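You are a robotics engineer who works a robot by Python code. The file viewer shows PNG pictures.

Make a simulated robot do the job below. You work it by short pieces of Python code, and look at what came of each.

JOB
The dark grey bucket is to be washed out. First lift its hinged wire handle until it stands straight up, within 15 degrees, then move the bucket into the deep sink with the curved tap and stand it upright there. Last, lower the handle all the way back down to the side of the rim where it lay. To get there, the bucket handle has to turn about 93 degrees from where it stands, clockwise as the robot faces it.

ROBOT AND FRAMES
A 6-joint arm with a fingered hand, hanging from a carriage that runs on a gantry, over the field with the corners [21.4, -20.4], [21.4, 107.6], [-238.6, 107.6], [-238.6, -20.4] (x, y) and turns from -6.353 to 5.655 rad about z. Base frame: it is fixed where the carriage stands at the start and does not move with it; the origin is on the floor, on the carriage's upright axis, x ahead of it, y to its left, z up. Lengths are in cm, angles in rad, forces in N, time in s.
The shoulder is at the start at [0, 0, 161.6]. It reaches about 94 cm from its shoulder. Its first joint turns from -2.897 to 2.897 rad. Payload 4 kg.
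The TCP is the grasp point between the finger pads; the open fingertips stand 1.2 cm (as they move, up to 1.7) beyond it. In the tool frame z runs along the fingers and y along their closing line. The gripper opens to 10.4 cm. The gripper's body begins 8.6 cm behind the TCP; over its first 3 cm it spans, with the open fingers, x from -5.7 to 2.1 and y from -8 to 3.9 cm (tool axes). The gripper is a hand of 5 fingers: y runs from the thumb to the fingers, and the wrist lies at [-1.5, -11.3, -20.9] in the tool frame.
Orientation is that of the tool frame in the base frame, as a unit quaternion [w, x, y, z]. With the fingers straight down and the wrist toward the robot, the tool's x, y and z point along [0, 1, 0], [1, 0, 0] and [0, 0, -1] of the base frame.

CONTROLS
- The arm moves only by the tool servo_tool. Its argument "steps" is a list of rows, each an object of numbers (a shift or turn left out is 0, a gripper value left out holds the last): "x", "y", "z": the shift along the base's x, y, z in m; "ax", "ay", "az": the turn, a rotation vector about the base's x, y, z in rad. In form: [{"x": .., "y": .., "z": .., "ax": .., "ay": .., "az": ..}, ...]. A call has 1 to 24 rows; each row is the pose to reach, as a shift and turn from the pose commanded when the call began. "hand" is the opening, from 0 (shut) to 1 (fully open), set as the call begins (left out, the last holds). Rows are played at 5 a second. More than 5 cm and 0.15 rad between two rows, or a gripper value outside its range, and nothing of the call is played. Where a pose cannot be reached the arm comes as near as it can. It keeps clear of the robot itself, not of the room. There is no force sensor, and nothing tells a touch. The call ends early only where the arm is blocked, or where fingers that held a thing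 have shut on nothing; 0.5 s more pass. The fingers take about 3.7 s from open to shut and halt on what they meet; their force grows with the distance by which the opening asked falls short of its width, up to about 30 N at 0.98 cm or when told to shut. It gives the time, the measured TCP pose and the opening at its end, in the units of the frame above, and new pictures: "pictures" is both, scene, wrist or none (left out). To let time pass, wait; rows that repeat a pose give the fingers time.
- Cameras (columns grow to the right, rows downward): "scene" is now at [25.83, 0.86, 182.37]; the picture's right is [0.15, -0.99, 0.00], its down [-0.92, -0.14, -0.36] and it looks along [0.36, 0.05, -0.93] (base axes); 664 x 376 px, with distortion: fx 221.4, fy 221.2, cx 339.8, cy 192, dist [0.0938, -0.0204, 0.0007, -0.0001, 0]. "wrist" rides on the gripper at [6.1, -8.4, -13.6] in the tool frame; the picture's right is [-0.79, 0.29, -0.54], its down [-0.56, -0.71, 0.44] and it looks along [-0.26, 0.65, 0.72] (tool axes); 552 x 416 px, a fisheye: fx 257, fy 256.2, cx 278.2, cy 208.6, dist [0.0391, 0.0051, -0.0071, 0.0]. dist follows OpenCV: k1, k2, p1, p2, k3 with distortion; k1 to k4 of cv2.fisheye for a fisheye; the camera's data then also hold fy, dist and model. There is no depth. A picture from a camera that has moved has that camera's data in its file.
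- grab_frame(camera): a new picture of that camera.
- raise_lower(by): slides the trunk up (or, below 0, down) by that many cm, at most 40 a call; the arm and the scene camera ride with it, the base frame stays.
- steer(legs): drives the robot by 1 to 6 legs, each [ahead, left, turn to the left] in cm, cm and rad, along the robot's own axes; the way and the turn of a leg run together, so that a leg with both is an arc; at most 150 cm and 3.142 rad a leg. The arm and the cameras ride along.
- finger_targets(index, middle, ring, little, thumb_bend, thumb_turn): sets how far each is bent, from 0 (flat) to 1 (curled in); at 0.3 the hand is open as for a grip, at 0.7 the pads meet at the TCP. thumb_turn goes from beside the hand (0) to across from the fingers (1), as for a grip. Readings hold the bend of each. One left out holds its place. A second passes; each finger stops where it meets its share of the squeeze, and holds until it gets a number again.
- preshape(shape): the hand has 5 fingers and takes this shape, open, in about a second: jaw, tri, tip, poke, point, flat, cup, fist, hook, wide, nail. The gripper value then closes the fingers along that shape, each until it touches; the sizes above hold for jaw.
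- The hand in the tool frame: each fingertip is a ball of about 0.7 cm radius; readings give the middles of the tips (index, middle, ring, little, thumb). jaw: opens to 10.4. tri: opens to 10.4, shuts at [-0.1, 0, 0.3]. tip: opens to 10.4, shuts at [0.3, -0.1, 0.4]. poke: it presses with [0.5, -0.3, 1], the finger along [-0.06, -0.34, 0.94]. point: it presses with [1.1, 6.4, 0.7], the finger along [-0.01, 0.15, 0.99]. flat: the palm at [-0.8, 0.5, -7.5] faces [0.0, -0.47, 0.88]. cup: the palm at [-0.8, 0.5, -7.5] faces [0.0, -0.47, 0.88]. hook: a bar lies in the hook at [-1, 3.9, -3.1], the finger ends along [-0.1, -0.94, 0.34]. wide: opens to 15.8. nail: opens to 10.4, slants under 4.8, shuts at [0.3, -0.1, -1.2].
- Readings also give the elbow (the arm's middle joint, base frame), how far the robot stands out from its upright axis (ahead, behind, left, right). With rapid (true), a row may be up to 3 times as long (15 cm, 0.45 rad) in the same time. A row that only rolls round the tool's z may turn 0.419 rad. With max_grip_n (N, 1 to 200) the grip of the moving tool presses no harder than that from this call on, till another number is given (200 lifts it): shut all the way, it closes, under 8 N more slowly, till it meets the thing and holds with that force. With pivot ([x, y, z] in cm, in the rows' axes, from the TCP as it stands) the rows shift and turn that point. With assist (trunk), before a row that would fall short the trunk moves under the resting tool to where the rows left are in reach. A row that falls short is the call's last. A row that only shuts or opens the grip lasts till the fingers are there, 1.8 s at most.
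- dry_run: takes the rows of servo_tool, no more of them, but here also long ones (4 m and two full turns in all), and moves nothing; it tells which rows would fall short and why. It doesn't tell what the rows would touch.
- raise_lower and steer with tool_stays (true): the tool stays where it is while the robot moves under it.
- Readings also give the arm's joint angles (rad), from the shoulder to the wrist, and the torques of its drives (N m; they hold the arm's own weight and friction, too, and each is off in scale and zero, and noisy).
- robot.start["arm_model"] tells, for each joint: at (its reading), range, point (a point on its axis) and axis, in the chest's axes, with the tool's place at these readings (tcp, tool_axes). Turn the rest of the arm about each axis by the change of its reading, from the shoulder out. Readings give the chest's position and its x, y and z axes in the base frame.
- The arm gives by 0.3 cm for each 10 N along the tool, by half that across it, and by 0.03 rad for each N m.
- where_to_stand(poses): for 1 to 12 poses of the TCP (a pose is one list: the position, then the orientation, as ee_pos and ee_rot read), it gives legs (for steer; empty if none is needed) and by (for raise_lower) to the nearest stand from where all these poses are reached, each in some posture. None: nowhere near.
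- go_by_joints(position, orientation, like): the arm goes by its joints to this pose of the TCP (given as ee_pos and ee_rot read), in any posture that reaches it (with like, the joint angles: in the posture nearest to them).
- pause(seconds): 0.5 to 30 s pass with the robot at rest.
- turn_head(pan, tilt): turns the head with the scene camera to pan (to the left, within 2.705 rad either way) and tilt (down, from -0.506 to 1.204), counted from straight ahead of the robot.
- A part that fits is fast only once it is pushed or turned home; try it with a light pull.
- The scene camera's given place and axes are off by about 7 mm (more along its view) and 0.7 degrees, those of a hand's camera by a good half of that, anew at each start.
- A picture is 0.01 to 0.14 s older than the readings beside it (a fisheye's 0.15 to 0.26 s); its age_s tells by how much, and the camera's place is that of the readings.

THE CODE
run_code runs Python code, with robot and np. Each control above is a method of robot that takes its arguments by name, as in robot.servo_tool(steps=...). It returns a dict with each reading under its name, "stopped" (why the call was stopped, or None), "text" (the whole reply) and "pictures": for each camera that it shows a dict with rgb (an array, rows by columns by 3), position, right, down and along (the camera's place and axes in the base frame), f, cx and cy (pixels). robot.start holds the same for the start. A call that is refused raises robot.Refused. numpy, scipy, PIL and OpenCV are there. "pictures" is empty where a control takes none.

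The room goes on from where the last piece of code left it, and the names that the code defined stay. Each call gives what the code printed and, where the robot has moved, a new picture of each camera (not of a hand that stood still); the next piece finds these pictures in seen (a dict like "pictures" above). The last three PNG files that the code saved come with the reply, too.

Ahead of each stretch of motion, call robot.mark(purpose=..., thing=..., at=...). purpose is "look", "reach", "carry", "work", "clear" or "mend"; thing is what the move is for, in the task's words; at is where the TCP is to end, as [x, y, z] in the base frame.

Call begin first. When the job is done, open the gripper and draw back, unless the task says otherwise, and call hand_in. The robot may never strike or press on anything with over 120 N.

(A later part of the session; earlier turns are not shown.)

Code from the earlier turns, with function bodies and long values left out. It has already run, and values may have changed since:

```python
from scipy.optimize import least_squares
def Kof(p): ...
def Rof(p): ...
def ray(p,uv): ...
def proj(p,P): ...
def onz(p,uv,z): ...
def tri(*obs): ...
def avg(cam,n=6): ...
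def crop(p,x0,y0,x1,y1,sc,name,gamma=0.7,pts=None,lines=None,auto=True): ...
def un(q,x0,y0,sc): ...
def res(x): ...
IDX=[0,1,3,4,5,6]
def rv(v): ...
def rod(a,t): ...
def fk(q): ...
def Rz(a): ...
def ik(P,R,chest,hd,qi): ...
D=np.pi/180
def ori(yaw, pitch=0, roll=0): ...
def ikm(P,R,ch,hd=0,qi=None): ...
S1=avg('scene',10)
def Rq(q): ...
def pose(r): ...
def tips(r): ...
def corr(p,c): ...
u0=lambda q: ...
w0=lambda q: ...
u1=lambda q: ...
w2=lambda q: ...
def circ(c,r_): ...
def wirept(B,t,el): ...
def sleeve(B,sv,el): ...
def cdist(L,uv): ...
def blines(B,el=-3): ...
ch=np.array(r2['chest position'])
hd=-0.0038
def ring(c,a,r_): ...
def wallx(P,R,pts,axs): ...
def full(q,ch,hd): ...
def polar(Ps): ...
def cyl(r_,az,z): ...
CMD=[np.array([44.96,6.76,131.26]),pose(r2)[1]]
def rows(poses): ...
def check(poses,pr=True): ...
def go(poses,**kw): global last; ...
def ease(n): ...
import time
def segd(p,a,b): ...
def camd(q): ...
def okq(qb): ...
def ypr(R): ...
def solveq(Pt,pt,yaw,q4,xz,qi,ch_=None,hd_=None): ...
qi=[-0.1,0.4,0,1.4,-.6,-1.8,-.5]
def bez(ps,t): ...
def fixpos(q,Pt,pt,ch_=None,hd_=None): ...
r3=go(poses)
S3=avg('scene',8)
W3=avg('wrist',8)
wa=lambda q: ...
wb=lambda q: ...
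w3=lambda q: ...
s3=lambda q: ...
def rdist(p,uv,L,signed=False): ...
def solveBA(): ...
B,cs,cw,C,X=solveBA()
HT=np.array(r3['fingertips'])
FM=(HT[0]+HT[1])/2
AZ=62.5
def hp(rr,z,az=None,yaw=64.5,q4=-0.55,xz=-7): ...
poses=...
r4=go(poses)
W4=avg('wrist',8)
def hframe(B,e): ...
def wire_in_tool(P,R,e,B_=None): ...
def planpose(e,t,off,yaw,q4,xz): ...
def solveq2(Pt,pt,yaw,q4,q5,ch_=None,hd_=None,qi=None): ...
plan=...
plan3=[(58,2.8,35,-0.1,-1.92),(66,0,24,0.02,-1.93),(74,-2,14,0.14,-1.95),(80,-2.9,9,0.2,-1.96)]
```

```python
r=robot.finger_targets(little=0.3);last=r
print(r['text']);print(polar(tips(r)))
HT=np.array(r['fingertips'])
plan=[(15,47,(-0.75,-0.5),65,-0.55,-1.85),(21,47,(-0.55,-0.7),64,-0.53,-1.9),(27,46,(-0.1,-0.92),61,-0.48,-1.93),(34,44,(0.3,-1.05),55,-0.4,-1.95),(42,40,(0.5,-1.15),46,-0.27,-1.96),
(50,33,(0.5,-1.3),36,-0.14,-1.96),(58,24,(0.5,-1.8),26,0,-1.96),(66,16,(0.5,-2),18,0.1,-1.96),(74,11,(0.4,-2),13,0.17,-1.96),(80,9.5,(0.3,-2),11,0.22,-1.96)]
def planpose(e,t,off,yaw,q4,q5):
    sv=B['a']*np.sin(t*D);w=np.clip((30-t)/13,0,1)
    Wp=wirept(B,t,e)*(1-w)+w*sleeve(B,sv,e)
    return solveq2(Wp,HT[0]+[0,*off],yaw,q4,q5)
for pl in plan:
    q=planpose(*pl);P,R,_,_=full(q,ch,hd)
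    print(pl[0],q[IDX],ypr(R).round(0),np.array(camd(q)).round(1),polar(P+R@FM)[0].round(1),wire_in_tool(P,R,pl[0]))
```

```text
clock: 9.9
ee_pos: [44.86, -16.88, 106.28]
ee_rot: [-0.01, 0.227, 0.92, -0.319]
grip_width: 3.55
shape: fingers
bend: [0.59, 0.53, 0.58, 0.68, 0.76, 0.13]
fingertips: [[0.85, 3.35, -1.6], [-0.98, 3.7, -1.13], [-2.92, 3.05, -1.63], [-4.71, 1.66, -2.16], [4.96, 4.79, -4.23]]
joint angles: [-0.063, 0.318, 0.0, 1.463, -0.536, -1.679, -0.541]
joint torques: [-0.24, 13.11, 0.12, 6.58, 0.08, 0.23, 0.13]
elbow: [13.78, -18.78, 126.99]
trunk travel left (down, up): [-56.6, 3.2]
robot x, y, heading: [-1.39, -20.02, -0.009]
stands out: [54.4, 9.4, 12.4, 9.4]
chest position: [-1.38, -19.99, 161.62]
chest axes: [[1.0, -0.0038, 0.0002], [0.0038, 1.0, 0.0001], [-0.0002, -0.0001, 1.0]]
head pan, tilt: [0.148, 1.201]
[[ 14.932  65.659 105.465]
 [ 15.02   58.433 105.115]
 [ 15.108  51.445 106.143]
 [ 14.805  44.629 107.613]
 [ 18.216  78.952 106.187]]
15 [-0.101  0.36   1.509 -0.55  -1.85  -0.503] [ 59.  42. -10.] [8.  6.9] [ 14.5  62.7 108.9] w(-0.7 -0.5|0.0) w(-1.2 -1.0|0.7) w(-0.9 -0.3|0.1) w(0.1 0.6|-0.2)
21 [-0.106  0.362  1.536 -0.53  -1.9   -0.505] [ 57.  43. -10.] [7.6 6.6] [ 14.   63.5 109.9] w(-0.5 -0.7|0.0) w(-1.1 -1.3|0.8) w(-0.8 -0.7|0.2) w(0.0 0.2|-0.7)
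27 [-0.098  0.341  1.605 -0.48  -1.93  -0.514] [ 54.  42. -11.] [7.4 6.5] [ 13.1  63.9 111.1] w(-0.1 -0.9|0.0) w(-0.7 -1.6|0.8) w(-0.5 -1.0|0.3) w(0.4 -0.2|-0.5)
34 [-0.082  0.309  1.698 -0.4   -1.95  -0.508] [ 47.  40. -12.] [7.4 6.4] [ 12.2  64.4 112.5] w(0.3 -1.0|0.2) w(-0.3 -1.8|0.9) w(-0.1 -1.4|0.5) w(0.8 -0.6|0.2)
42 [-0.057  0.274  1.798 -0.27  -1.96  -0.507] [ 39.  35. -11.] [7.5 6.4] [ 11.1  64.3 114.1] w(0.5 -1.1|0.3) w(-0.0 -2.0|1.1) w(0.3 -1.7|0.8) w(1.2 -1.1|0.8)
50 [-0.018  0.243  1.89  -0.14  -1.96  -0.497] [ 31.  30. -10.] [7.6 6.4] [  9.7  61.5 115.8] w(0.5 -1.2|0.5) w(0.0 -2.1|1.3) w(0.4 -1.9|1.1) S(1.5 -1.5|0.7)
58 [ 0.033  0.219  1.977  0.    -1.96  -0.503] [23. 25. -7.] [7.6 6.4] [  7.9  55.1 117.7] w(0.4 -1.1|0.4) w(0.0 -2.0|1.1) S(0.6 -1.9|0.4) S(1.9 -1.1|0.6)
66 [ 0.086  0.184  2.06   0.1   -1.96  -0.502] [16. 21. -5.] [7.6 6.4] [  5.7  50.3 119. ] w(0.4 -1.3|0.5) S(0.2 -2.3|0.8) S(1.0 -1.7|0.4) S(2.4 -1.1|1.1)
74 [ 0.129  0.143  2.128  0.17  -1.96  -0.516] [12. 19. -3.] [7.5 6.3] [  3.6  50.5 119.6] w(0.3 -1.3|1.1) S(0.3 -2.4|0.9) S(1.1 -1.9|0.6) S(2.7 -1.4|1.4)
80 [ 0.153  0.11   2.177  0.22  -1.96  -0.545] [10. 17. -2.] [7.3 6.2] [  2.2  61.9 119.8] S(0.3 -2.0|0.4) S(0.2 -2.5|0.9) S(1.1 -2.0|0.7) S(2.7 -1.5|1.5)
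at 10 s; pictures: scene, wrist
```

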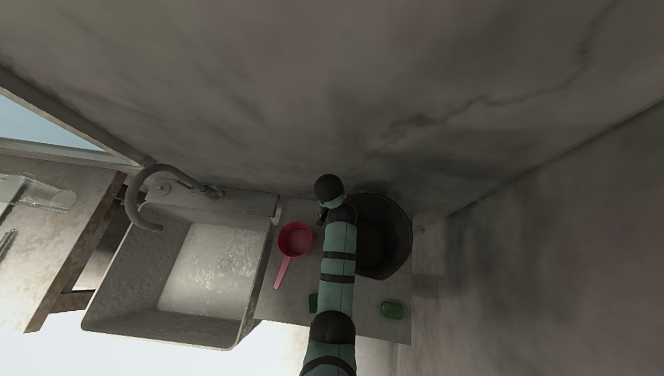

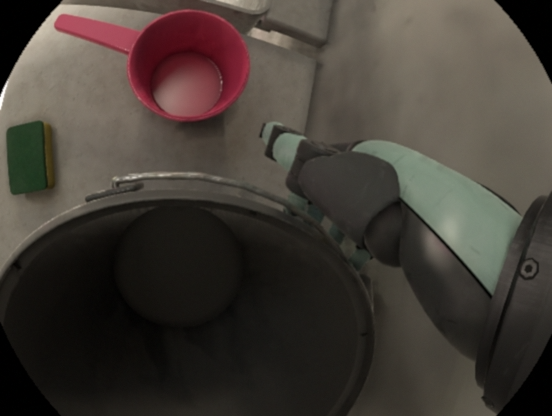

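```python
r5=r
W5=avg('wrist',8)
g=robot.grab_frame(camera='wrist');print([k for k in g])
crop(corr(W5,cw),230,150,390,330,6,'a.png',gamma=0.9,pts=tips(r5))
crop(corr(W5,cw),0,120,420,416,3,'b.png',lines=blines(B),pts=tips(r5))
print(robot.dry_run(steps=[dict(z=0.0)])['text'])
```

```text
['stopped', 'text', 'taken', 'pictures']
every row is in reach
fingertips at the last pose, as now bent (base frame): [[45.5, -13.3, 105.3], [47.3, -14.1, 104.9], [48.9, -14.9, 105.7], [50.2, -16.3, 107.1], [42.9, -9.0, 106.0]]
at 10 s; pictures: scene, wrist, a.png, b.png
```

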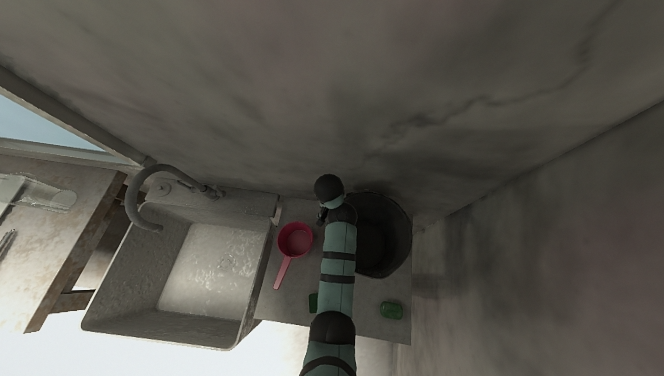

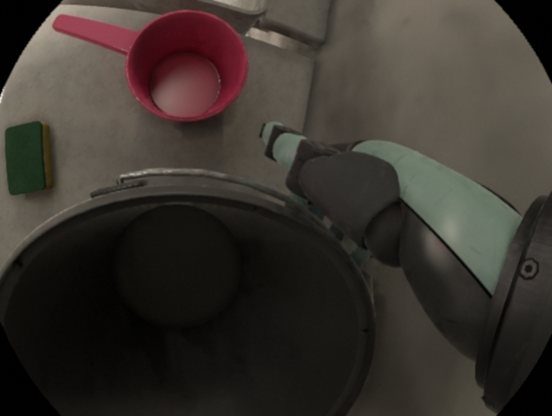

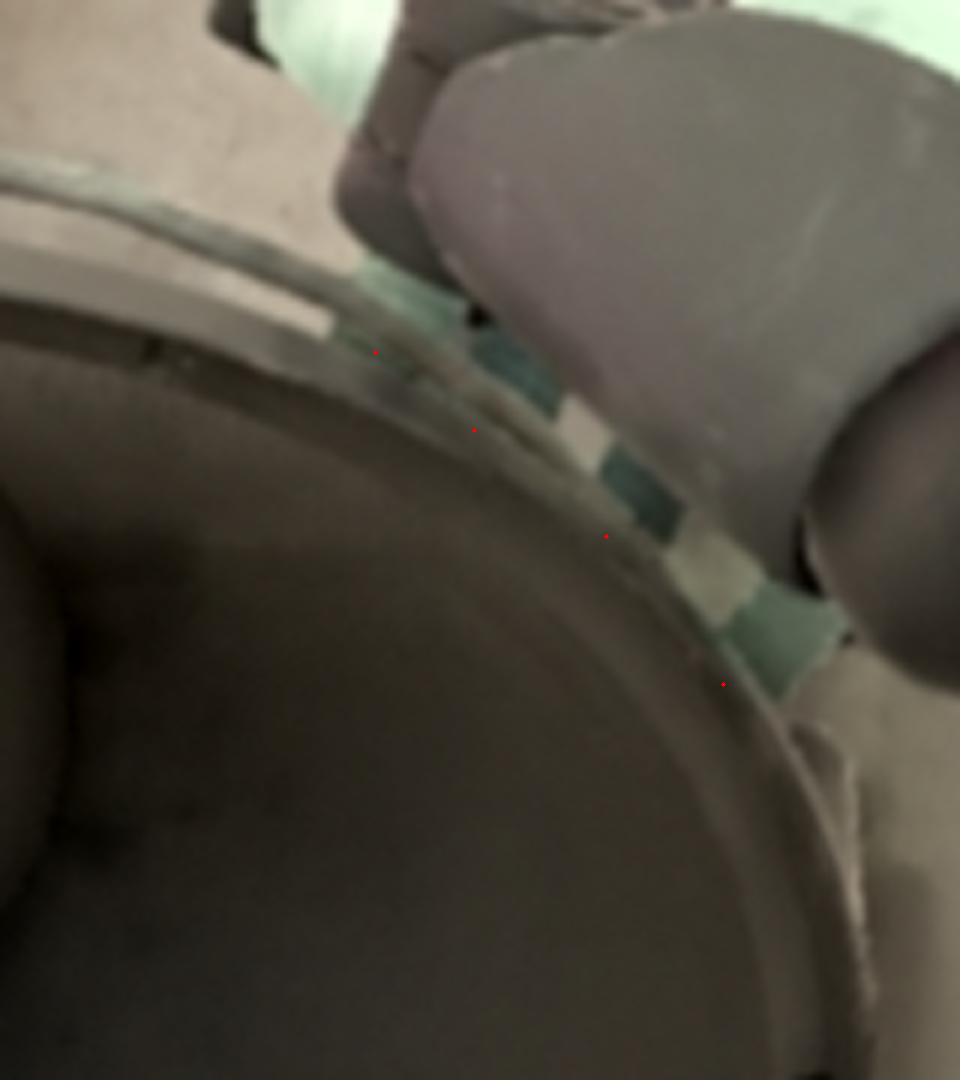

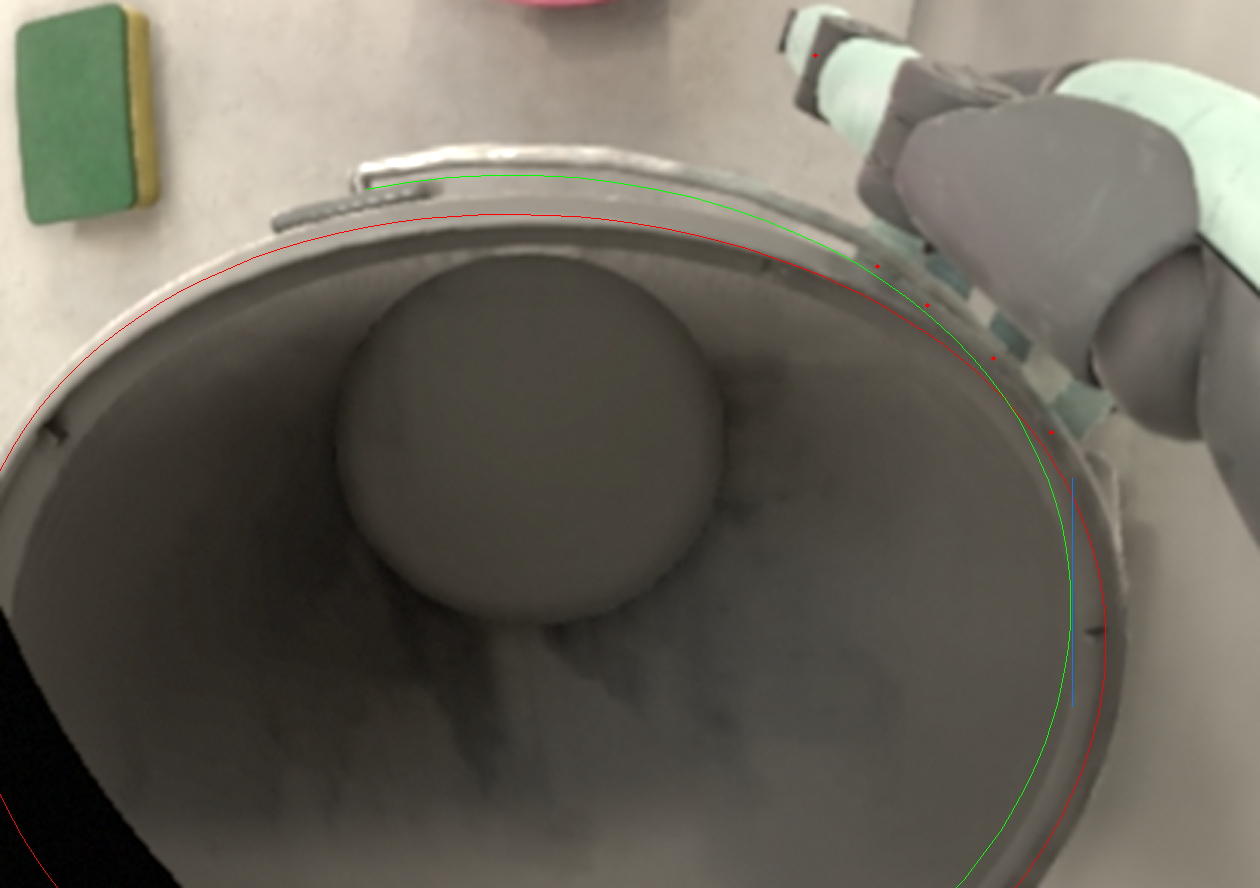

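```python
robot.mark(purpose="mend",thing="bucket handle",at=[float(v) for v in CMD[0]])
r=robot.preshape(shape='hook');last=r
print(r['text']);print(polar(tips(r)))
time.sleep(1.0)
W6=avg('wrist',6)
crop(corr(W6,cw),0,120,420,416,3,'b.png',lines=blines(B),pts=tips(r))
print(robot.dry_run(steps=[dict(z=0.0)])['text'])
```

```text
clock: 11.3
ee_pos: [44.67, -16.92, 106.06]
ee_rot: [-0.014, 0.227, 0.92, -0.32]
grip_width: 3.98
shape: hook
bend: [0.59, 0.53, 0.58, 0.67, 0.76, 0.13]
fingertips: [[0.85, 3.35, -1.6], [-0.98, 3.7, -1.13], [-2.92, 3.05, -1.63], [-4.83, 2.07, -2.95], [4.96, 4.79, -4.23]]
joint angles: [-0.061, 0.319, 0.0, 1.452, -0.534, -1.681, -0.543]
joint torques: [-0.43, 17.14, 0.32, 8.13, 0.16, 0.1, 0.07]
elbow: [13.78, -18.78, 126.99]
trunk travel left (down, up): [-56.6, 3.2]
robot x, y, heading: [-1.39, -20.02, -0.009]
stands out: [54.9, 9.4, 12.4, 9.4]
chest position: [-1.39, -20.0, 161.61]
chest axes: [[1.0, -0.0039, 0.0], [0.0039, 1.0, 0.0], [0.0, 0.0, 1.0]]
head pan, tilt: [0.148, 1.201]
[[ 14.817  66.251 105.238]
 [ 14.88   58.969 104.874]
 [ 14.953  51.884 105.89 ]
 [ 15.422  45.715 107.751]
 [ 18.149  79.459 105.981]]
every row is in reach
fingertips at the last pose, as now bent (base frame): [[45.5, -13.3, 105.3], [47.3, -14.1, 104.9], [48.8, -15.0, 105.9], [50.3, -15.7, 107.8], [42.9, -9.0, 106.0]]
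at 11 s; pictures: scene, wrist, b.png
```

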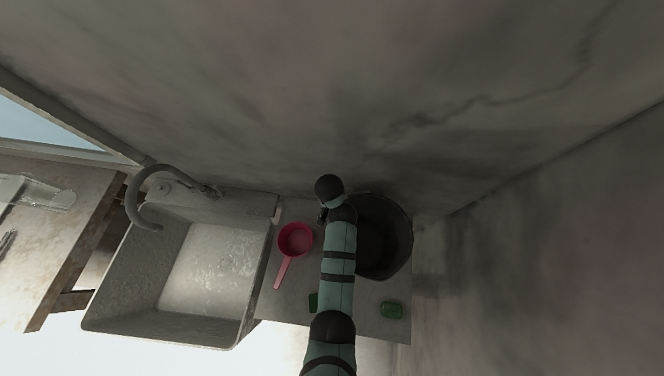

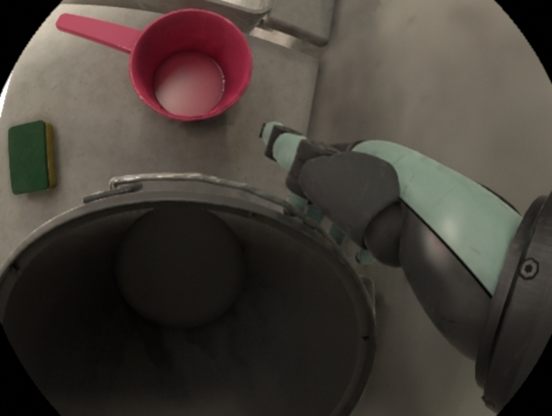

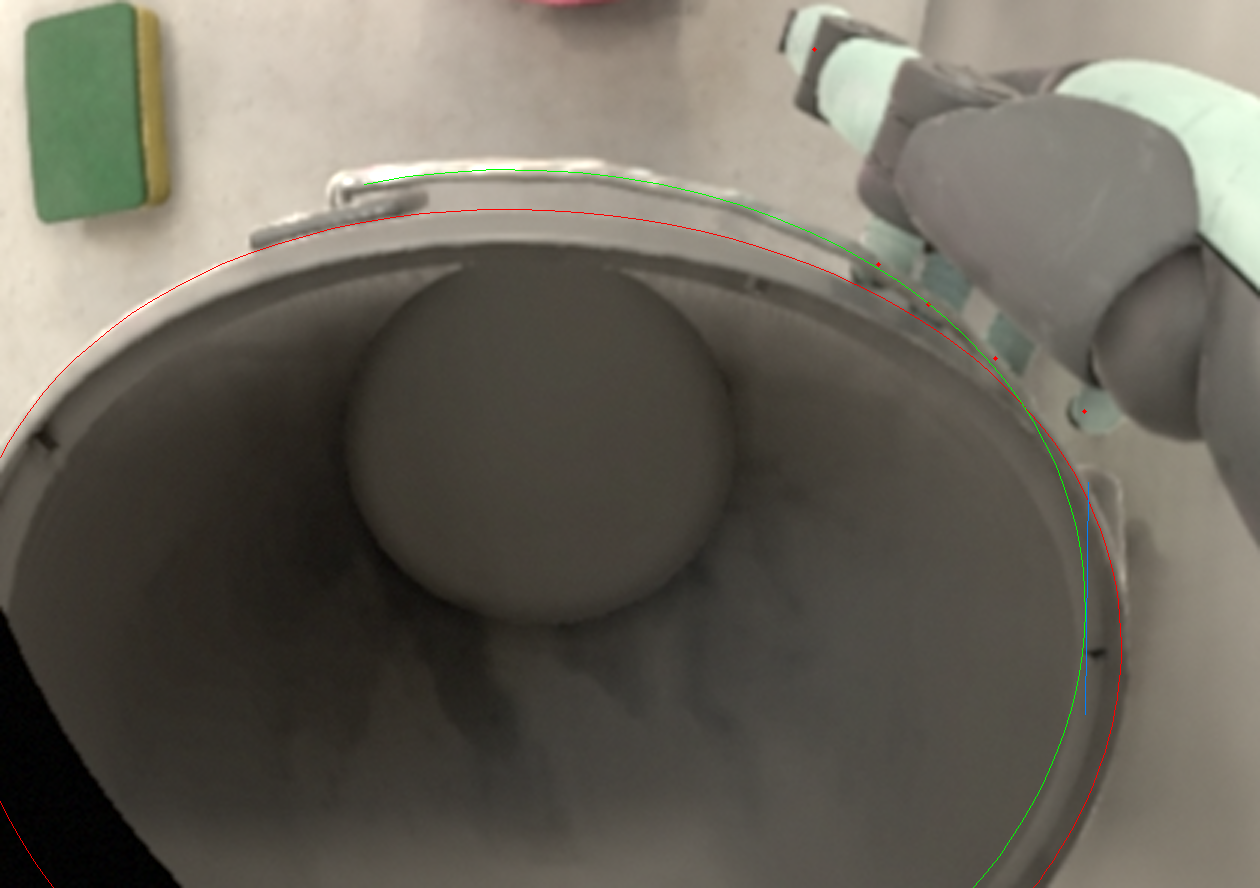

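```python
HT=np.array(r4['fingertips'])
def handle_pts(e,B_=None):
    B_=B if B_ is None else B_
    Wp=wirept(B_,np.linspace(-80,80,321),e);Sp=sleeve(B_,np.linspace(-B_['L']+0.3,B_['L']-0.3,40),e)
    return np.r_[Wp,Sp],np.r_[np.full(len(Wp),0.18),np.full(len(Sp),0.9)]
def rel(P,R,e,k):
    Wp,rad=handle_pts(e);T=P+R@HT[k];d=np.linalg.norm(Wp-T,axis=1)-rad-0.65;i=np.argmin(d);o,F=hframe(B,e)
    v=(T-Wp[i])@F;w=(Wp[i]-o)@F;w/=np.linalg.norm(w)
    return 'gap %.1f out %.1f n %.1f%s'%(d[i],v@w,v[2],'S' if rad[i]>.5 else ' ')
def idxpose(e,t,out,yaw,q4,q5):
    # index tip 0.85 from the wire, 'out' = angle from straight under the handle plane toward outside
    o,F=hframe(B,e);Wp=wirept(B,t,e);w=(Wp-o)/np.linalg.norm(Wp-o)
    return solveq2(Wp+0.85*(np.sin(out*D)*w-np.cos(out*D)*F[:,2]),HT[0],yaw,q4,q5)
for pl in [(15,47,25,66,-0.56,-1.86),(21,47,10,68,-0.62,-1.92),(27,47,-10,70,-0.7,-1.96),(34,47,-20,70,-0.7,-1.97),(42,47,-25,66,-0.62,-1.97),(50,47,-30,60,-0.5,-1.97),(58,47,-35,50,-0.33,-1.97),
(27,40,-10,66,-0.6,-1.97),(34,40,-20,64,-0.56,-1.97),(42,42,-25,60,-0.5,-1.97),(34,52,-20,68,-0.66,-1.97),(42,54,-25,62,-0.54,-1.97),(50,55,-30,55,-0.42,-1.97),(58,55,-35,45,-0.26,-1.97)]:
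    q=idxpose(*pl);P,R,_,_=full(q,ch,hd)
    print(pl[:2],q[IDX].round(2),ypr(R).round(0),np.array(camd(q)).round(1),polar(P+R@HT[0])[0].round(1),'ring',rel(P,R,pl[0],2),'| little',rel(P,R,pl[0],3))
```

```text
(15, 47) [-0.11  0.37  1.5  -0.56 -1.86 -0.5 ] [60. 43. -9.] [7.9 6.8] [ 14.8  66.3 109.3] ring gap 0.2 out 0.7 n -0.8  | little gap 1.1 out 1.8 n 0.6 
(21, 47) [-0.12  0.39  1.49 -0.62 -1.92 -0.47] [ 61.  46. -10.] [7.6 6.7] [ 14.5  66.9 110.2] ring gap 0.5 out 0.6 n -1.2  | little gap 1.2 out 2.0 n 0.0 
(27, 47) [-0.13  0.39  1.53 -0.7  -1.96 -0.42] [ 60.  48. -13.] [7.4 6.9] [ 13.9  67.9 111.1] ring gap 0.6 out 0.4 n -1.4  | little gap 1.2 out 2.0 n -0.4 
(34, 47) [-0.13  0.35  1.63 -0.7  -1.97 -0.43] [ 58.  46. -16.] [7.3 6.8] [ 13.5  69.6 112.2] ring gap 0.7 out 0.3 n -1.5  | little gap 1.3 out 2.0 n -0.7 
(42, 47) [-0.12  0.3   1.74 -0.62 -1.97 -0.46] [ 53.  43. -18.] [7.3 6.6] [ 12.9  72.3 113.3] ring gap 0.8 out -0.0 n -1.6  | little gap 1.1 out 1.6 n -1.0 
(50, 47) [-0.1   0.25  1.83 -0.5  -1.97 -0.49] [ 49.  39. -18.] [7.3 6.5] [ 12.3  75.7 114.3] ring gap 1.0 out -0.5 n -1.7  | little gap 0.8 out 1.0 n -1.2 
(58, 47) [-0.09  0.21  1.92 -0.33 -1.97 -0.5 ] [ 41.  34. -15.] [7.4 6.4] [ 11.7  80.  115.2] ring gap 1.2 out -1.2 n -1.6  | little gap 0.4 out 0.1 n -1.2 
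(27, 40) [-0.11  0.44  1.45 -0.6  -1.97 -0.48] [59. 48. -9.] [7.2 6.5] [ 13.8  61.  111.7] ring gap 0.7 out 0.6 n -1.5  | little gap 0.6 out 1.6 n -0.6S
(34, 40) [-0.1   0.38  1.59 -0.56 -1.97 -0.49] [ 55.  45. -13.] [7.2 6.4] [ 13.2  62.8 112.9] ring gap 0.7 out 0.3 n -1.5  | little gap 0.4 out 1.3 n -0.7S
(42, 42) [-0.09  0.32  1.72 -0.5  -1.97 -0.49] [ 50.  41. -16.] [7.3 6.4] [ 12.7  67.5 113.9] ring gap 0.7 out -0.1 n -1.5  | little gap 0.4 out 0.8 n -0.8S
(34, 52) [-0.14  0.32  1.65 -0.66 -1.97 -0.43] [ 57.  46. -15.] [7.4 6.8] [ 13.6  74.4 111.6] ring gap 0.7 out -0.1 n -1.5  | little gap 0.7 out 1.3 n -0.7 
(42, 54) [-0.13  0.27  1.75 -0.54 -1.97 -0.45] [ 52.  42. -15.] [7.5 6.7] [ 13.3  78.5 112.4] ring gap 1.0 out -0.8 n -1.6  | little gap 0.3 out 0.6 n -1.0 
(50, 55) [-0.12  0.23  1.83 -0.42 -1.97 -0.46] [ 46.  38. -14.] [7.6 6.6] [ 12.9  82.4 113.1] ring gap 1.3 out -1.4 n -1.6  | little gap 0.4 out -0.3 n -1.2 
(58, 55) [-0.1   0.18  1.91 -0.26 -1.97 -0.46] [ 39.  34. -11.] [7.7 6.6] [ 12.5  86.  113.9] ring gap 1.7 out -2.1 n -1.5  | little gap 0.8 out -1.2 n -1.0
at 11 s; pictures: none, as the robot has not moved
```

```python
poses=[hp(14.85,105.7),hp(14.82,106.6),hp(14.8,107.6),hp(14.8,108.5)]
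for pl in [(16.5,47,22,65.5,-0.56,-1.86),(21,47,8,66,-0.58,-1.9),(26,47,-10,66,-0.6,-1.93),(31,47.3,-22,65.5,-0.6,-1.95),(35,47.5,-30,65,-0.6,-1.95)]:
    q=idxpose(*pl);P,R,_,_=full(q,ch,hd);poses.append((P,R));print(polar(P+R@HT[0]),np.array(camd(q)),rel(P,R,pl[0],3))
check(poses)
t=robot.dry_run(steps=rows(poses))['text'];print(t)
if t.startswith('every'):
    robot.mark(purpose="work",thing="bucket handle",at=[36.5,-26.5,119.5])
    r7=go(poses)
    W7=avg('wrist',6);S7=avg('scene',6)
    crop(corr(W7,cw),0,100,460,416,3,'a.png',lines=blines(B,35),pts=tips(r7))
    crop(corr(S7,cs),290,160,430,290,7,'b.png',lines=blines(B,35))
```

```text
[[ 14.745  66.396 109.52 ]] [7.93  6.853] gap 1.0 out 1.8 n 0.6 
[[ 14.43   66.9   110.197]] [7.706 6.762] gap 0.9 out 1.8 n 0.1 
[[ 13.988  67.727 110.954]] [7.575 6.746] gap 0.8 out 1.6 n -0.2 
[[ 13.594  69.164 111.698]] [7.47  6.703] gap 0.7 out 1.5 n -0.4 
[[ 13.281  70.502 112.275]] [7.485 6.717] gap 0.6 out 1.4 n -0.5 
[ 44.703 -16.882 106.764] [-0.07   0.325  1.463 -0.55  -1.708 -0.517] e0.00 step 0.7 0.015 xmax 53.3 49.9
[ 44.691 -16.881 107.747] [-0.08   0.336  1.474 -0.55  -1.749 -0.508] e0.00 step 1.0 0.023 xmax 53.3 50.0
[ 44.685 -16.866 108.838] [-0.091  0.35   1.485 -0.55  -1.793 -0.5  ] e0.00 step 1.1 0.025 xmax 53.3 50.2
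[ 44.689 -16.836 109.817] [-0.101  0.362  1.494 -0.55  -1.832 -0.493] e0.00 step 1.0 0.022 xmax 53.4 50.4
[ 44.651 -16.876 110.715] [-0.107  0.363  1.518 -0.56  -1.86  -0.497] e0.00 step 0.9 0.023 xmax 53.3 50.2
[ 44.441 -17.084 111.5  ] [-0.114  0.373  1.524 -0.58  -1.9   -0.483] e0.00 step 0.8 0.031 xmax 53.0 50.2
[ 44.063 -17.383 112.322] [-0.116  0.365  1.559 -0.6   -1.93  -0.465] e0.00 step 1.0 0.023 xmax 52.7 49.7
[ 43.54  -17.604 113.077] [-0.117  0.346  1.612 -0.6   -1.95  -0.459] e0.00 step 0.9 0.023 xmax 52.2 48.9
[ 43.073 -17.79  113.61 ] [-0.114  0.319  1.673 -0.6   -1.95  -0.457] e0.00 step 0.7 0.034 xmax 51.7 47.9
every row is in reach
fingertips at the last pose, as now bent (base frame): [[43.9, -14.3, 112.3], [45.7, -15.2, 112.1], [47.2, -16.0, 113.2], [48.7, -16.4, 115.2], [41.3, -9.9, 112.3]]
stopped None err [-0.073  0.14   0.05 ] [-0.001 -0.     0.002] 
 q [-0.113, 0.319, 0.0, 1.677, -0.595, -1.951, -0.466] tq [0.02, 16.54, 0.3, 7.96, 0.09, 0.05, 0.1] 
 grip 3.98 [0.59, 0.53, 0.58, 0.67, 0.76, 0.13] [[0.92, 3.28, -1.7], [-0.98, 3.7, -1.13], [-2.92, 3.05, -1.63], [-4.83, 2.07, -2.95], [4.96, 4.79, -4.23]] chest [-1.39, -20.0, 161.61]
at 14 s; pictures: scene, wrist, a.png, b.png
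```

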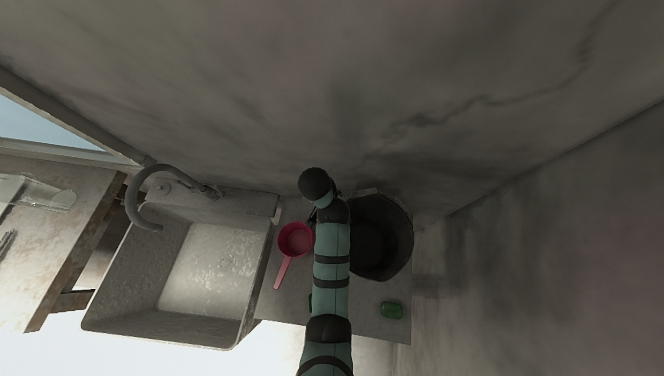

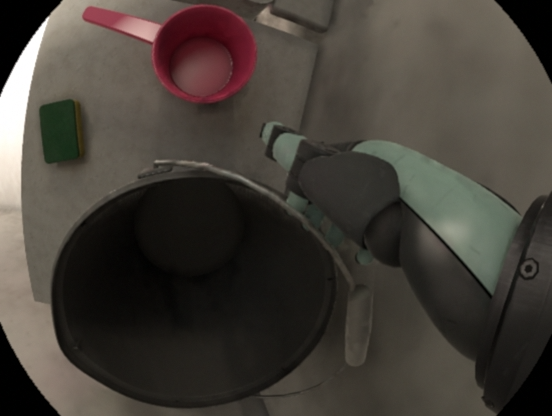

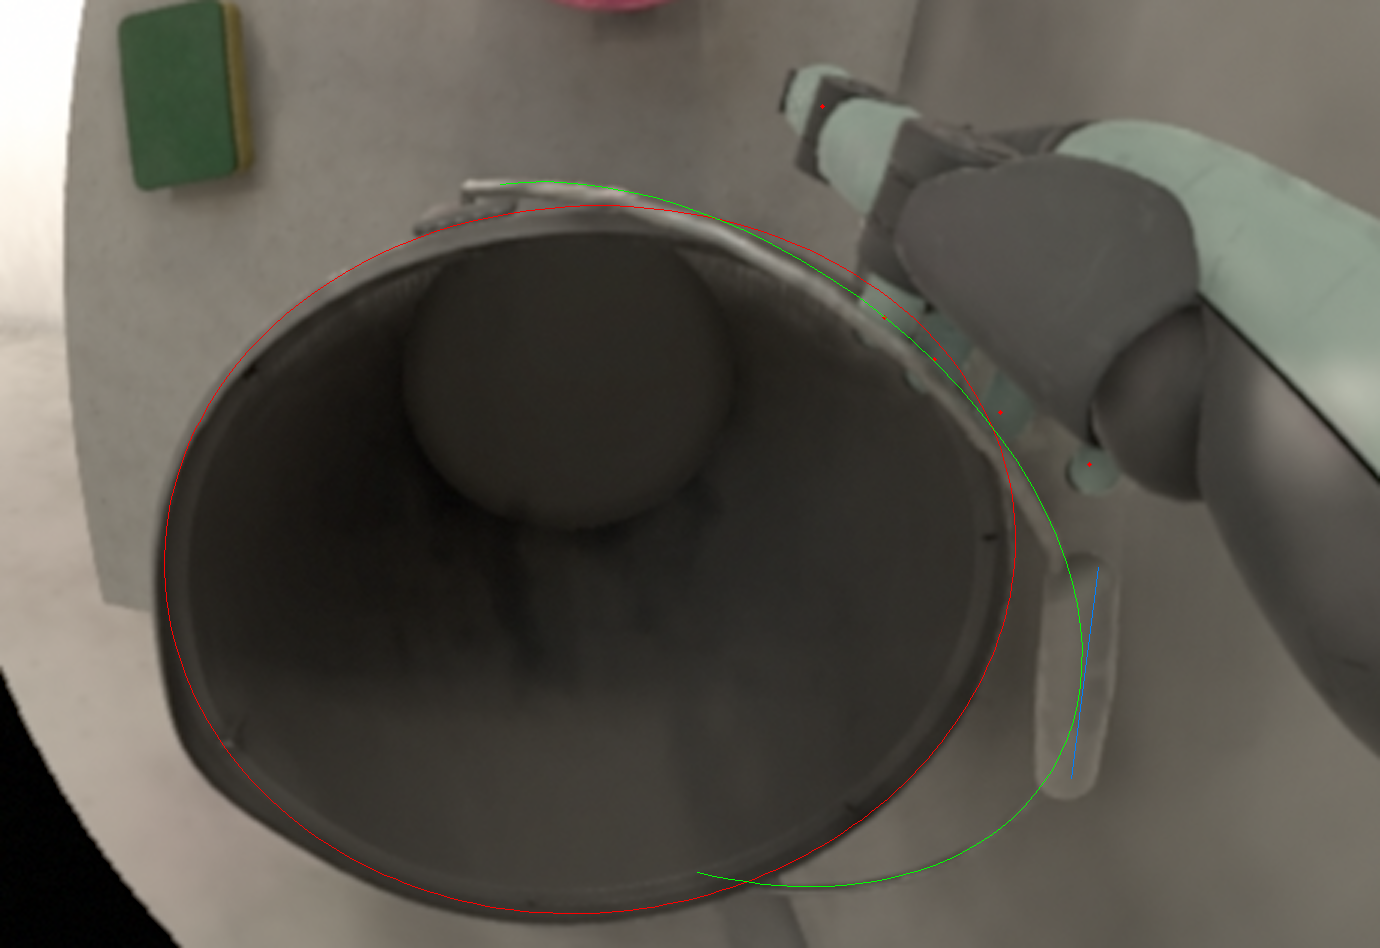

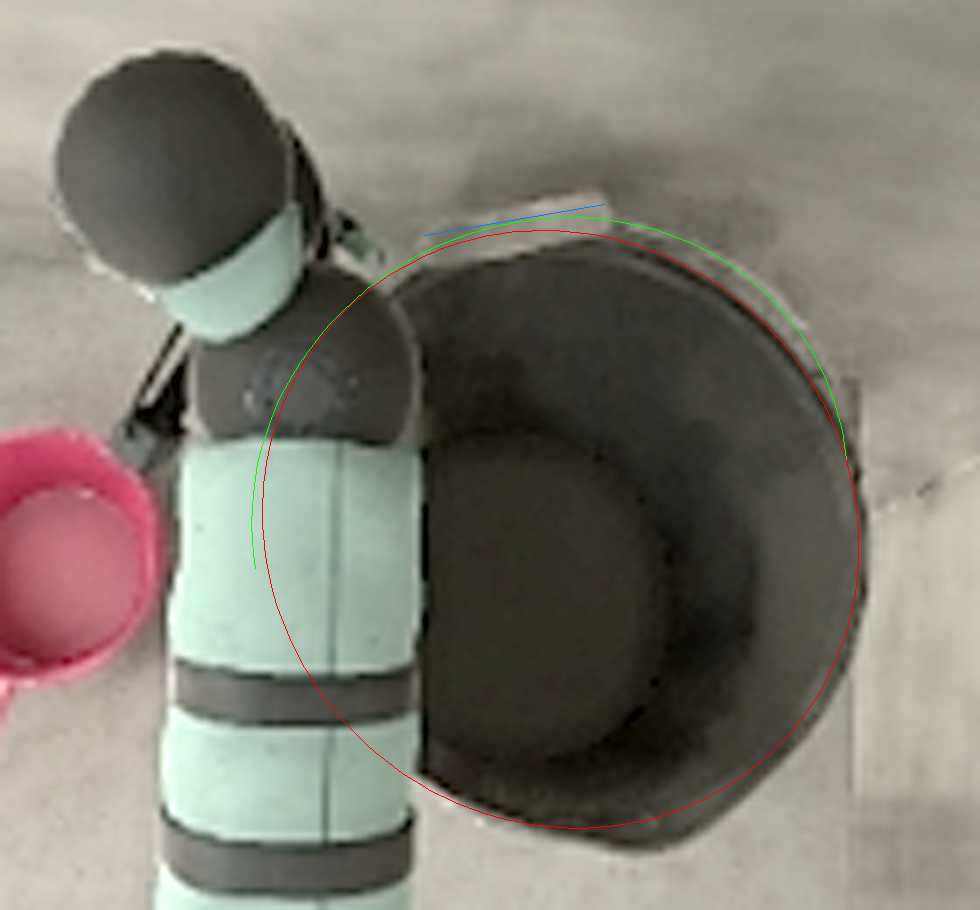

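```python
from scipy.ndimage import map_coordinates,gaussian_filter
def edgepts(p,L,rng=5,sign=0,step=1,thr=1.0):
    # strongest edge along the normal of the projected curve
    g=gaussian_filter(p['rgb'].mean(2).astype(float),0.8);uv=proj(p,L);t=np.gradient(uv,axis=0);t/=np.linalg.norm(t,axis=1)[:,None];n=np.c_[t[:,1],-t[:,0]]
    if ((uv-uv.mean(0))*n).sum()<0:n=-n
    ss=np.arange(-rng,rng+.01,.25);out=[]
    for a,b in zip(uv[::step],n[::step]):
        q=a+ss[:,None]*b
        if q.min()<1 or q[:,0].max()>g.shape[1]-2 or q[:,1].max()>g.shape[0]-2:continue
        d=np.gradient(map_coordinates(g,q.T[::-1],order=1))*4;d=np.abs(d) if sign==0 else d*sign
        d=np.convolve(d,np.ones(5)/5,'same');i=np.argmax(d)
        if d[i]>thr and 2<i<len(ss)-3:out.append(q[i])
    return np.array(out)
def fitcirc(p,uv,z):
    P=onz(p,uv,z);o=least_squares(lambda x:np.hypot(P[:,0]-x[0],P[:,1]-x[1])-x[2],[*P[:,:2].mean(0),10],loss='cauchy',f_scale=0.1);return o.x,np.median(np.abs(o.fun)),len(uv)
for nm,p in(('W3',corr(W3,cw)),('W6',corr(W6,cw)),('W7',corr(W7,cw)),('S1',corr(S1,cs)),('S3',corr(S3,cs)),('S7',corr(S7,cs))):
    rg=6 if nm[0]=='W' else 3
    uv=edgepts(p,circ([B['cx'],B['cy'],85],10.2),rg,0,2,0.3)
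    uv2=edgepts(p,circ([B['cx'],B['cy'],109.03],13.9)[np.r_[70:85,116:175]],rg+1,1,1,1)
    rr=polar(onz(p,uv2,109.03))
    print(nm,'base',fitcirc(p,uv,85),'rim r',[round(float(np.median(rr[(rr[:,1]>a)&(rr[:,1]<a+30),0])),2) if ((rr[:,1]>a)&(rr[:,1]<a+30)).any() else None for a in(140,-130,-100,-70,-40)])
crop(corr(W7,cw),230,170,400,380,5,'a.png',gamma=0.9,pts=tips(r7))
```

```text
W3 base (array([ 39.527, -26.131,   9.802]), np.float64(0.07511873689472459), 79) rim r [13.83, 14.85, None, 14.5, 14.4]
W6 base (array([ 39.376, -26.128,   9.728]), np.float64(0.05729626617342021), 57) rim r [None, None, None, None, 14.55]
W7 base (array([ 39.067, -26.293,   9.821]), np.float64(0.10962535733421941), 68) rim r [13.94, 15.0, 14.76, 14.49, 14.17]
S1 base (array([ 39.502, -26.472,   9.959]), np.float64(0.09131396936779979), 75) rim r [13.53, 14.16, 14.23, 14.25, 14.18]
S3 base (array([ 39.395, -26.942,   9.552]), np.float64(0.08851887059829622), 61) rim r [13.54, 14.16, 14.15, 14.26, 14.18]
S7 base (array([ 39.586, -26.263,  10.467]), np.float64(0.19755401235701164), 56) rim r [13.68, 14.54, 14.44, 14.21, 13.99]
at 14 s; pictures: a.png
```

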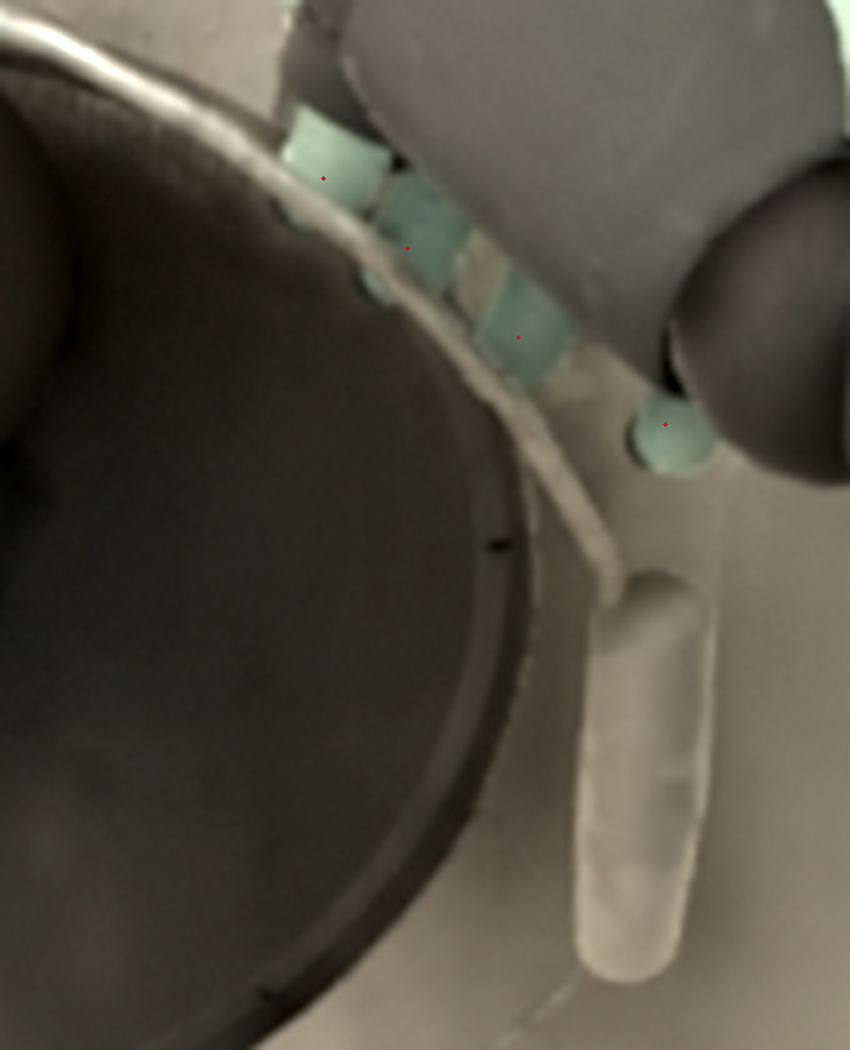

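```python
def fitpose(obs,x0,B0,prior=(3,3,0.15,1.0,1.0,10),verbose=True):
    # x: dx,dy,dz,rx,ry,rz(deg),e ; obs: (cam,kind,uv)
    o_=np.array([B0['cx'],B0['cy'],B0['zh']])
    def tf(x,Q): return (np.atleast_2d(Q)-o_)@(rv([x[3]*D,x[4]*D,0])@Rz(x[5]*D)).T+o_+x[:3]
    def f(x):
        r=[]
        for p,k,uv in obs:
            if k=='rim': d=rdist(p,uv,tf(x,circ([B0['cx'],B0['cy'],B0['zr']],13.62)));r+=list((d[:,0]-0.33)*d[:,1])
            elif k=='base': d=rdist(p,uv,tf(x,circ([B0['cx'],B0['cy'],84.3],9.9)),True);r+=list(d[:,0]*d[:,1]*0.7)
            elif k=='wire': d=rdist(p,uv,tf(x,wirept(B0,np.linspace(-95,95,96),x[6])),True);r+=list(d[:,0]*d[:,1]*0.7)
            elif k=='axis': d=rdist(p,uv,tf(x,sleeve(B0,[-8,8],x[6])),True);r+=list(d[:,0]*d[:,1]*0.7)
            elif k=='gL': r+=list((proj(p,tf(x,sleeve(B0,B0['L'],x[6])))-uv)*0.6)
            elif k=='gR': r+=list((proj(p,tf(x,sleeve(B0,-B0['L'],x[6])))-uv)*0.6)
            elif k=='hL': r+=list((proj(p,tf(x,wirept(B0,90,0)))-uv)*0.5)
            else: r+=list(proj(p,tf(x,LM[k]))-uv)
        return np.r_[r,(x[:6]-np.array(x0[:6]))/prior]
    o=least_squares(f,np.array(x0,float),loss='soft_l1')
    if verbose: print('fit',o.x,'sd',np.sqrt(np.diag(np.linalg.inv(o.jac.T@o.jac))),'\n',o.fun.round(1))
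    return o.x,(lambda Q:tf(o.x,Q))
c7=corr(W7,cw);a3=lambda q:un(q,0,100,3);a5=lambda q:un(q,230,170,5)
LM={'spot':tri((C['W3'],wb((585,761))),(C['W2'],w2((788,168))),(corr(W4,cw),un((1099,650),0,120,3)))[0]}
LM['spot2']=onz(C['W3'],un((127,269),20,160,3),LM['spot'][2]);LM['pin']=onz(C['W3'],wa((238,165)),B['zh'])
print(LM,polar(list(LM.values())), polar(onz(corr(W4,cw),un((342,183),0,120,3),B['zh'])))
obs=[(c7,'rim',a3([(600,231),(480,245),(350,297),(250,368),(153,570),(188,560),(1017,560),(980,720),(860,835),(700,908),(560,925),(420,897)])),
(c7,'base',a3([(402,380),(440,470),(570,529),(690,480),(737,370),(700,270)])),
(c7,'wire',a5([(20,25),(130,88),(260,168),(380,265),(470,365),(550,465),(540,1015)])),(c7,'gL',a5((655,610))),(c7,'gR',a5((626,950))),(c7,'axis',a5([(650,700),(638,850)])),
(c7,'spot',a5((500,545))),(c7,'spot2',a3((250,372))),(c7,'pin',a3((468,186)))]
x7,tf=fitpose(obs,[-.3,-.3,0,0,0,0,36],B,prior=(3,3,0.5,2,2,10))
```

```text
{'spot': array([ 52.197, -22.073, 108.593]), 'spot2': array([ 29.205, -18.352, 108.593]), 'pin': array([ 34.434, -13.304, 107.385])} [[ 13.495  20.819 108.593]
 [ 13.426 140.623 108.593]
 [ 14.51  110.784 107.385]] [[ 14.618 111.069 107.385]]
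fit [-0.314 -0.124  0.125 -0.102 -0.664  0.706 35.374] sd [0.052 0.047 0.069 0.398 0.417 0.329 0.764] 
 [-1.3 -0.4  0.5 -1.6  0.2  3.8  1.6  5.2  1.9  1.1  1.1 -0.2 -1.8 -0.   1.4  1.5  0.3 -1.4  0.2  1.4  0.9  0.3  0.5 -0.7  0.2  1.1 -0.1  0.2  1.6
  0.6  0.4  1.   0.1 -0.2 -0.8 -1.3  2.1 -0.   0.1  0.3 -0.1 -0.3  0.1]
at 14 s; pictures: none, as the robot has not moved
```

```python
B0=dict(B);B['cx']+=-0.31;B['cy']+=-0.15;B['yaw']=20.3;B['zh']+=0.1
HT=np.array([[0.87,3.33,-1.62],[-0.98,3.7,-1.13],[-2.92,3.05,-1.63],[-4.83,2.1,-2.98],[4.96,4.79,-4.23]])
SK=[np.array([HT[0],[1.05,4.95,-2.15],[1.3,6.2,-4.1],[1.2,2.7,-7.2]]),np.array([HT[1],[-1,5.35,-1.8],[-1,6.5,-3.9],[-1,2.9,-7.1]]),
    np.array([HT[2],[-3.05,4.7,-2.2],[-3.2,5.9,-4.2],[-3,2.4,-7.3]]),np.array([HT[3],[-5,3.7,-3.5],[-5.2,4.9,-5.2],[-4.8,1.9,-7.7]])]
def skel(k): return np.concatenate([np.linspace(a,b,8) for a,b in zip(SK[k][:-1],SK[k][1:])])
def gaps(P,R,e):
    Wp,rad=handle_pts(e);out=[]
    for k in range(4):
        S_=skel(k)@R.T+P;fr=np.linspace(0.67,0.95,len(S_));d=np.linalg.norm(S_[:,None]-Wp[None],axis=2)-rad[None]-fr[:,None]
        i,j=np.unravel_index(np.argmin(d),d.shape);out.append((d[i,j],i,rad[j]>.5))
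    return out
def rest_e(P,R,e):
    e_=e+8
    while e_>0 and min(g[0] for g in gaps(P,R,e_))>0:e_-=0.5
    return e_
def show(q,e):
    P,R,_,_=full(q,ch,hd);o,F=hframe(B,0)
    print(e,'rest',rest_e(P,R,e),q[IDX].round(2),ypr(R).round(0),np.array(camd(q)).round(1),'idx',((P+R@HT[0]-o)@F).round(1),' '.join('%.1f@%d%s'%(g[0],g[1],'S' if g[2] else 'w') for g in gaps(P,R,e)),'| L',rel(P,R,e,3))
    return P,R
def slpose(e,sv,y,z,yaw,q4,q5,x=-2.9): return solveq2(sleeve(B,sv,e),np.array([x,y,z]),yaw,q4,q5)
show(np.array(last['joint angles']),35.4)
for pl in [(39,47,-12,63.5,-0.58,-1.955),(45,47,-22,60,-0.5,-1.96),(52,47,-32,54,-0.4,-1.96),(58,46,-42,46,-0.28,-1.96)]: show(idxpose(*pl),pl[0])
for pl in [(59,5,4.0,-4.6,38,-0.17,-1.96),(60,3,3.8,-4.5,30,-0.06,-1.96),(62,1,3.6,-4.4,23,0.04,-1.96),(67,-.5,3.5,-4.3,18,0.11,-1.96),(73,-1.2,3.4,-4.3,15,0.16,-1.96),(80,-1.3,3.4,-4.3,13,0.2,-1.96)]: show(slpose(*pl),pl[0])
```

```text
35.4 rest 33.4 [-0.11  0.32  1.68 -0.6  -1.95 -0.47] [ 54.  43. -16.] [7.4 6.7] idx [ 8.8 10.2  4.9] 0.3@0w 1.3@0w 0.9@0w 1.0@0w | L gap 1.0 out 1.6 n -0.9 
39 rest 38.5 [-0.12  0.29  1.75 -0.58 -1.96 -0.45] [ 52.  41. -17.] [7.5 6.7] idx [ 8.2 10.5  5.5] 0.0@0w 1.0@0w 0.7@0w 0.7@0w | L gap 0.7 out 1.4 n -0.7 
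45 rest 45.0 [-0.11  0.25  1.81 -0.5  -1.96 -0.48] [ 49.  39. -17.] [7.4 6.5] idx [ 7.4 10.4  6.3] -0.0@0w 1.1@0w 0.8@0w 0.5@0w | L gap 0.5 out 1.0 n -0.9 
52 rest 52.0 [-0.09  0.21  1.9  -0.4  -1.96 -0.49] [ 44.  36. -16.] [7.4 6.5] idx [ 6.5 10.3  7.2] -0.0@0w 1.2@0w 1.0@0w 0.2@0w | L gap 0.2 out 0.4 n -1.0 
58 rest 58.0 [-0.07  0.18  1.96 -0.28 -1.96 -0.49] [ 38.  32. -14.] [7.6 6.5] idx [ 5.7 10.   7.9] -0.0@0w 1.3@0w 1.1@0w -0.0@0w | L gap -0.0 out -0.3 n -0.7 
59 rest 67 [-0.    0.16  2.04 -0.17 -1.96 -0.53] [ 32.  28. -13.] [7.4 6.3] idx [4.7 7.5 9.6] -0.1@9w 0.8@18w -0.2@18S -1.4@9S | L gap 0.2 out -1.0 n 1.4S
60 rest 68 [ 0.03  0.18  2.02 -0.06 -1.96 -0.52] [26. 26. -9.] [7.5 6.3] idx [5.1 6.  9.9] 0.5@10w -0.3@20S -0.6@19S -1.3@9S | L gap 0.3 out -1.2 n 1.4S
62 rest 70 [ 0.07  0.19  2.01  0.04 -1.96 -0.52] [20. 24. -6.] [7.5 6.3] idx [ 5.4  4.4 10.2] -0.0@20S -0.4@20S -0.4@19S -1.2@10S | L gap 0.4 out -1.3 n 1.4S
67 rest 75 [ 0.11  0.18  2.04  0.11 -1.96 -0.53] [16. 22. -4.] [7.4 6.3] idx [ 4.7  3.1 10.9] -0.1@20S -0.1@20S -0.3@19S -1.2@10S | L gap 0.4 out -1.2 n 1.5S
73 rest 81 [ 0.13  0.16  2.08  0.16 -1.96 -0.54] [14. 21. -3.] [7.3 6.2] idx [ 3.6  2.5 11.4] 0.1@20S 0.1@20S -0.2@19S -1.2@10S | L gap 0.4 out -1.1 n 1.6S
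80 rest 88 [ 0.15  0.12  2.15  0.2  -1.96 -0.56] [12. 19. -3.] [7.2 6.1] idx [ 2.1  2.4 11.8] 0.3@20S 0.1@20S -0.2@19S -1.2@10S | L gap 0.5 out -1.1 n 1.7S
at 14 s; pictures: none, as the robot has not moved
```

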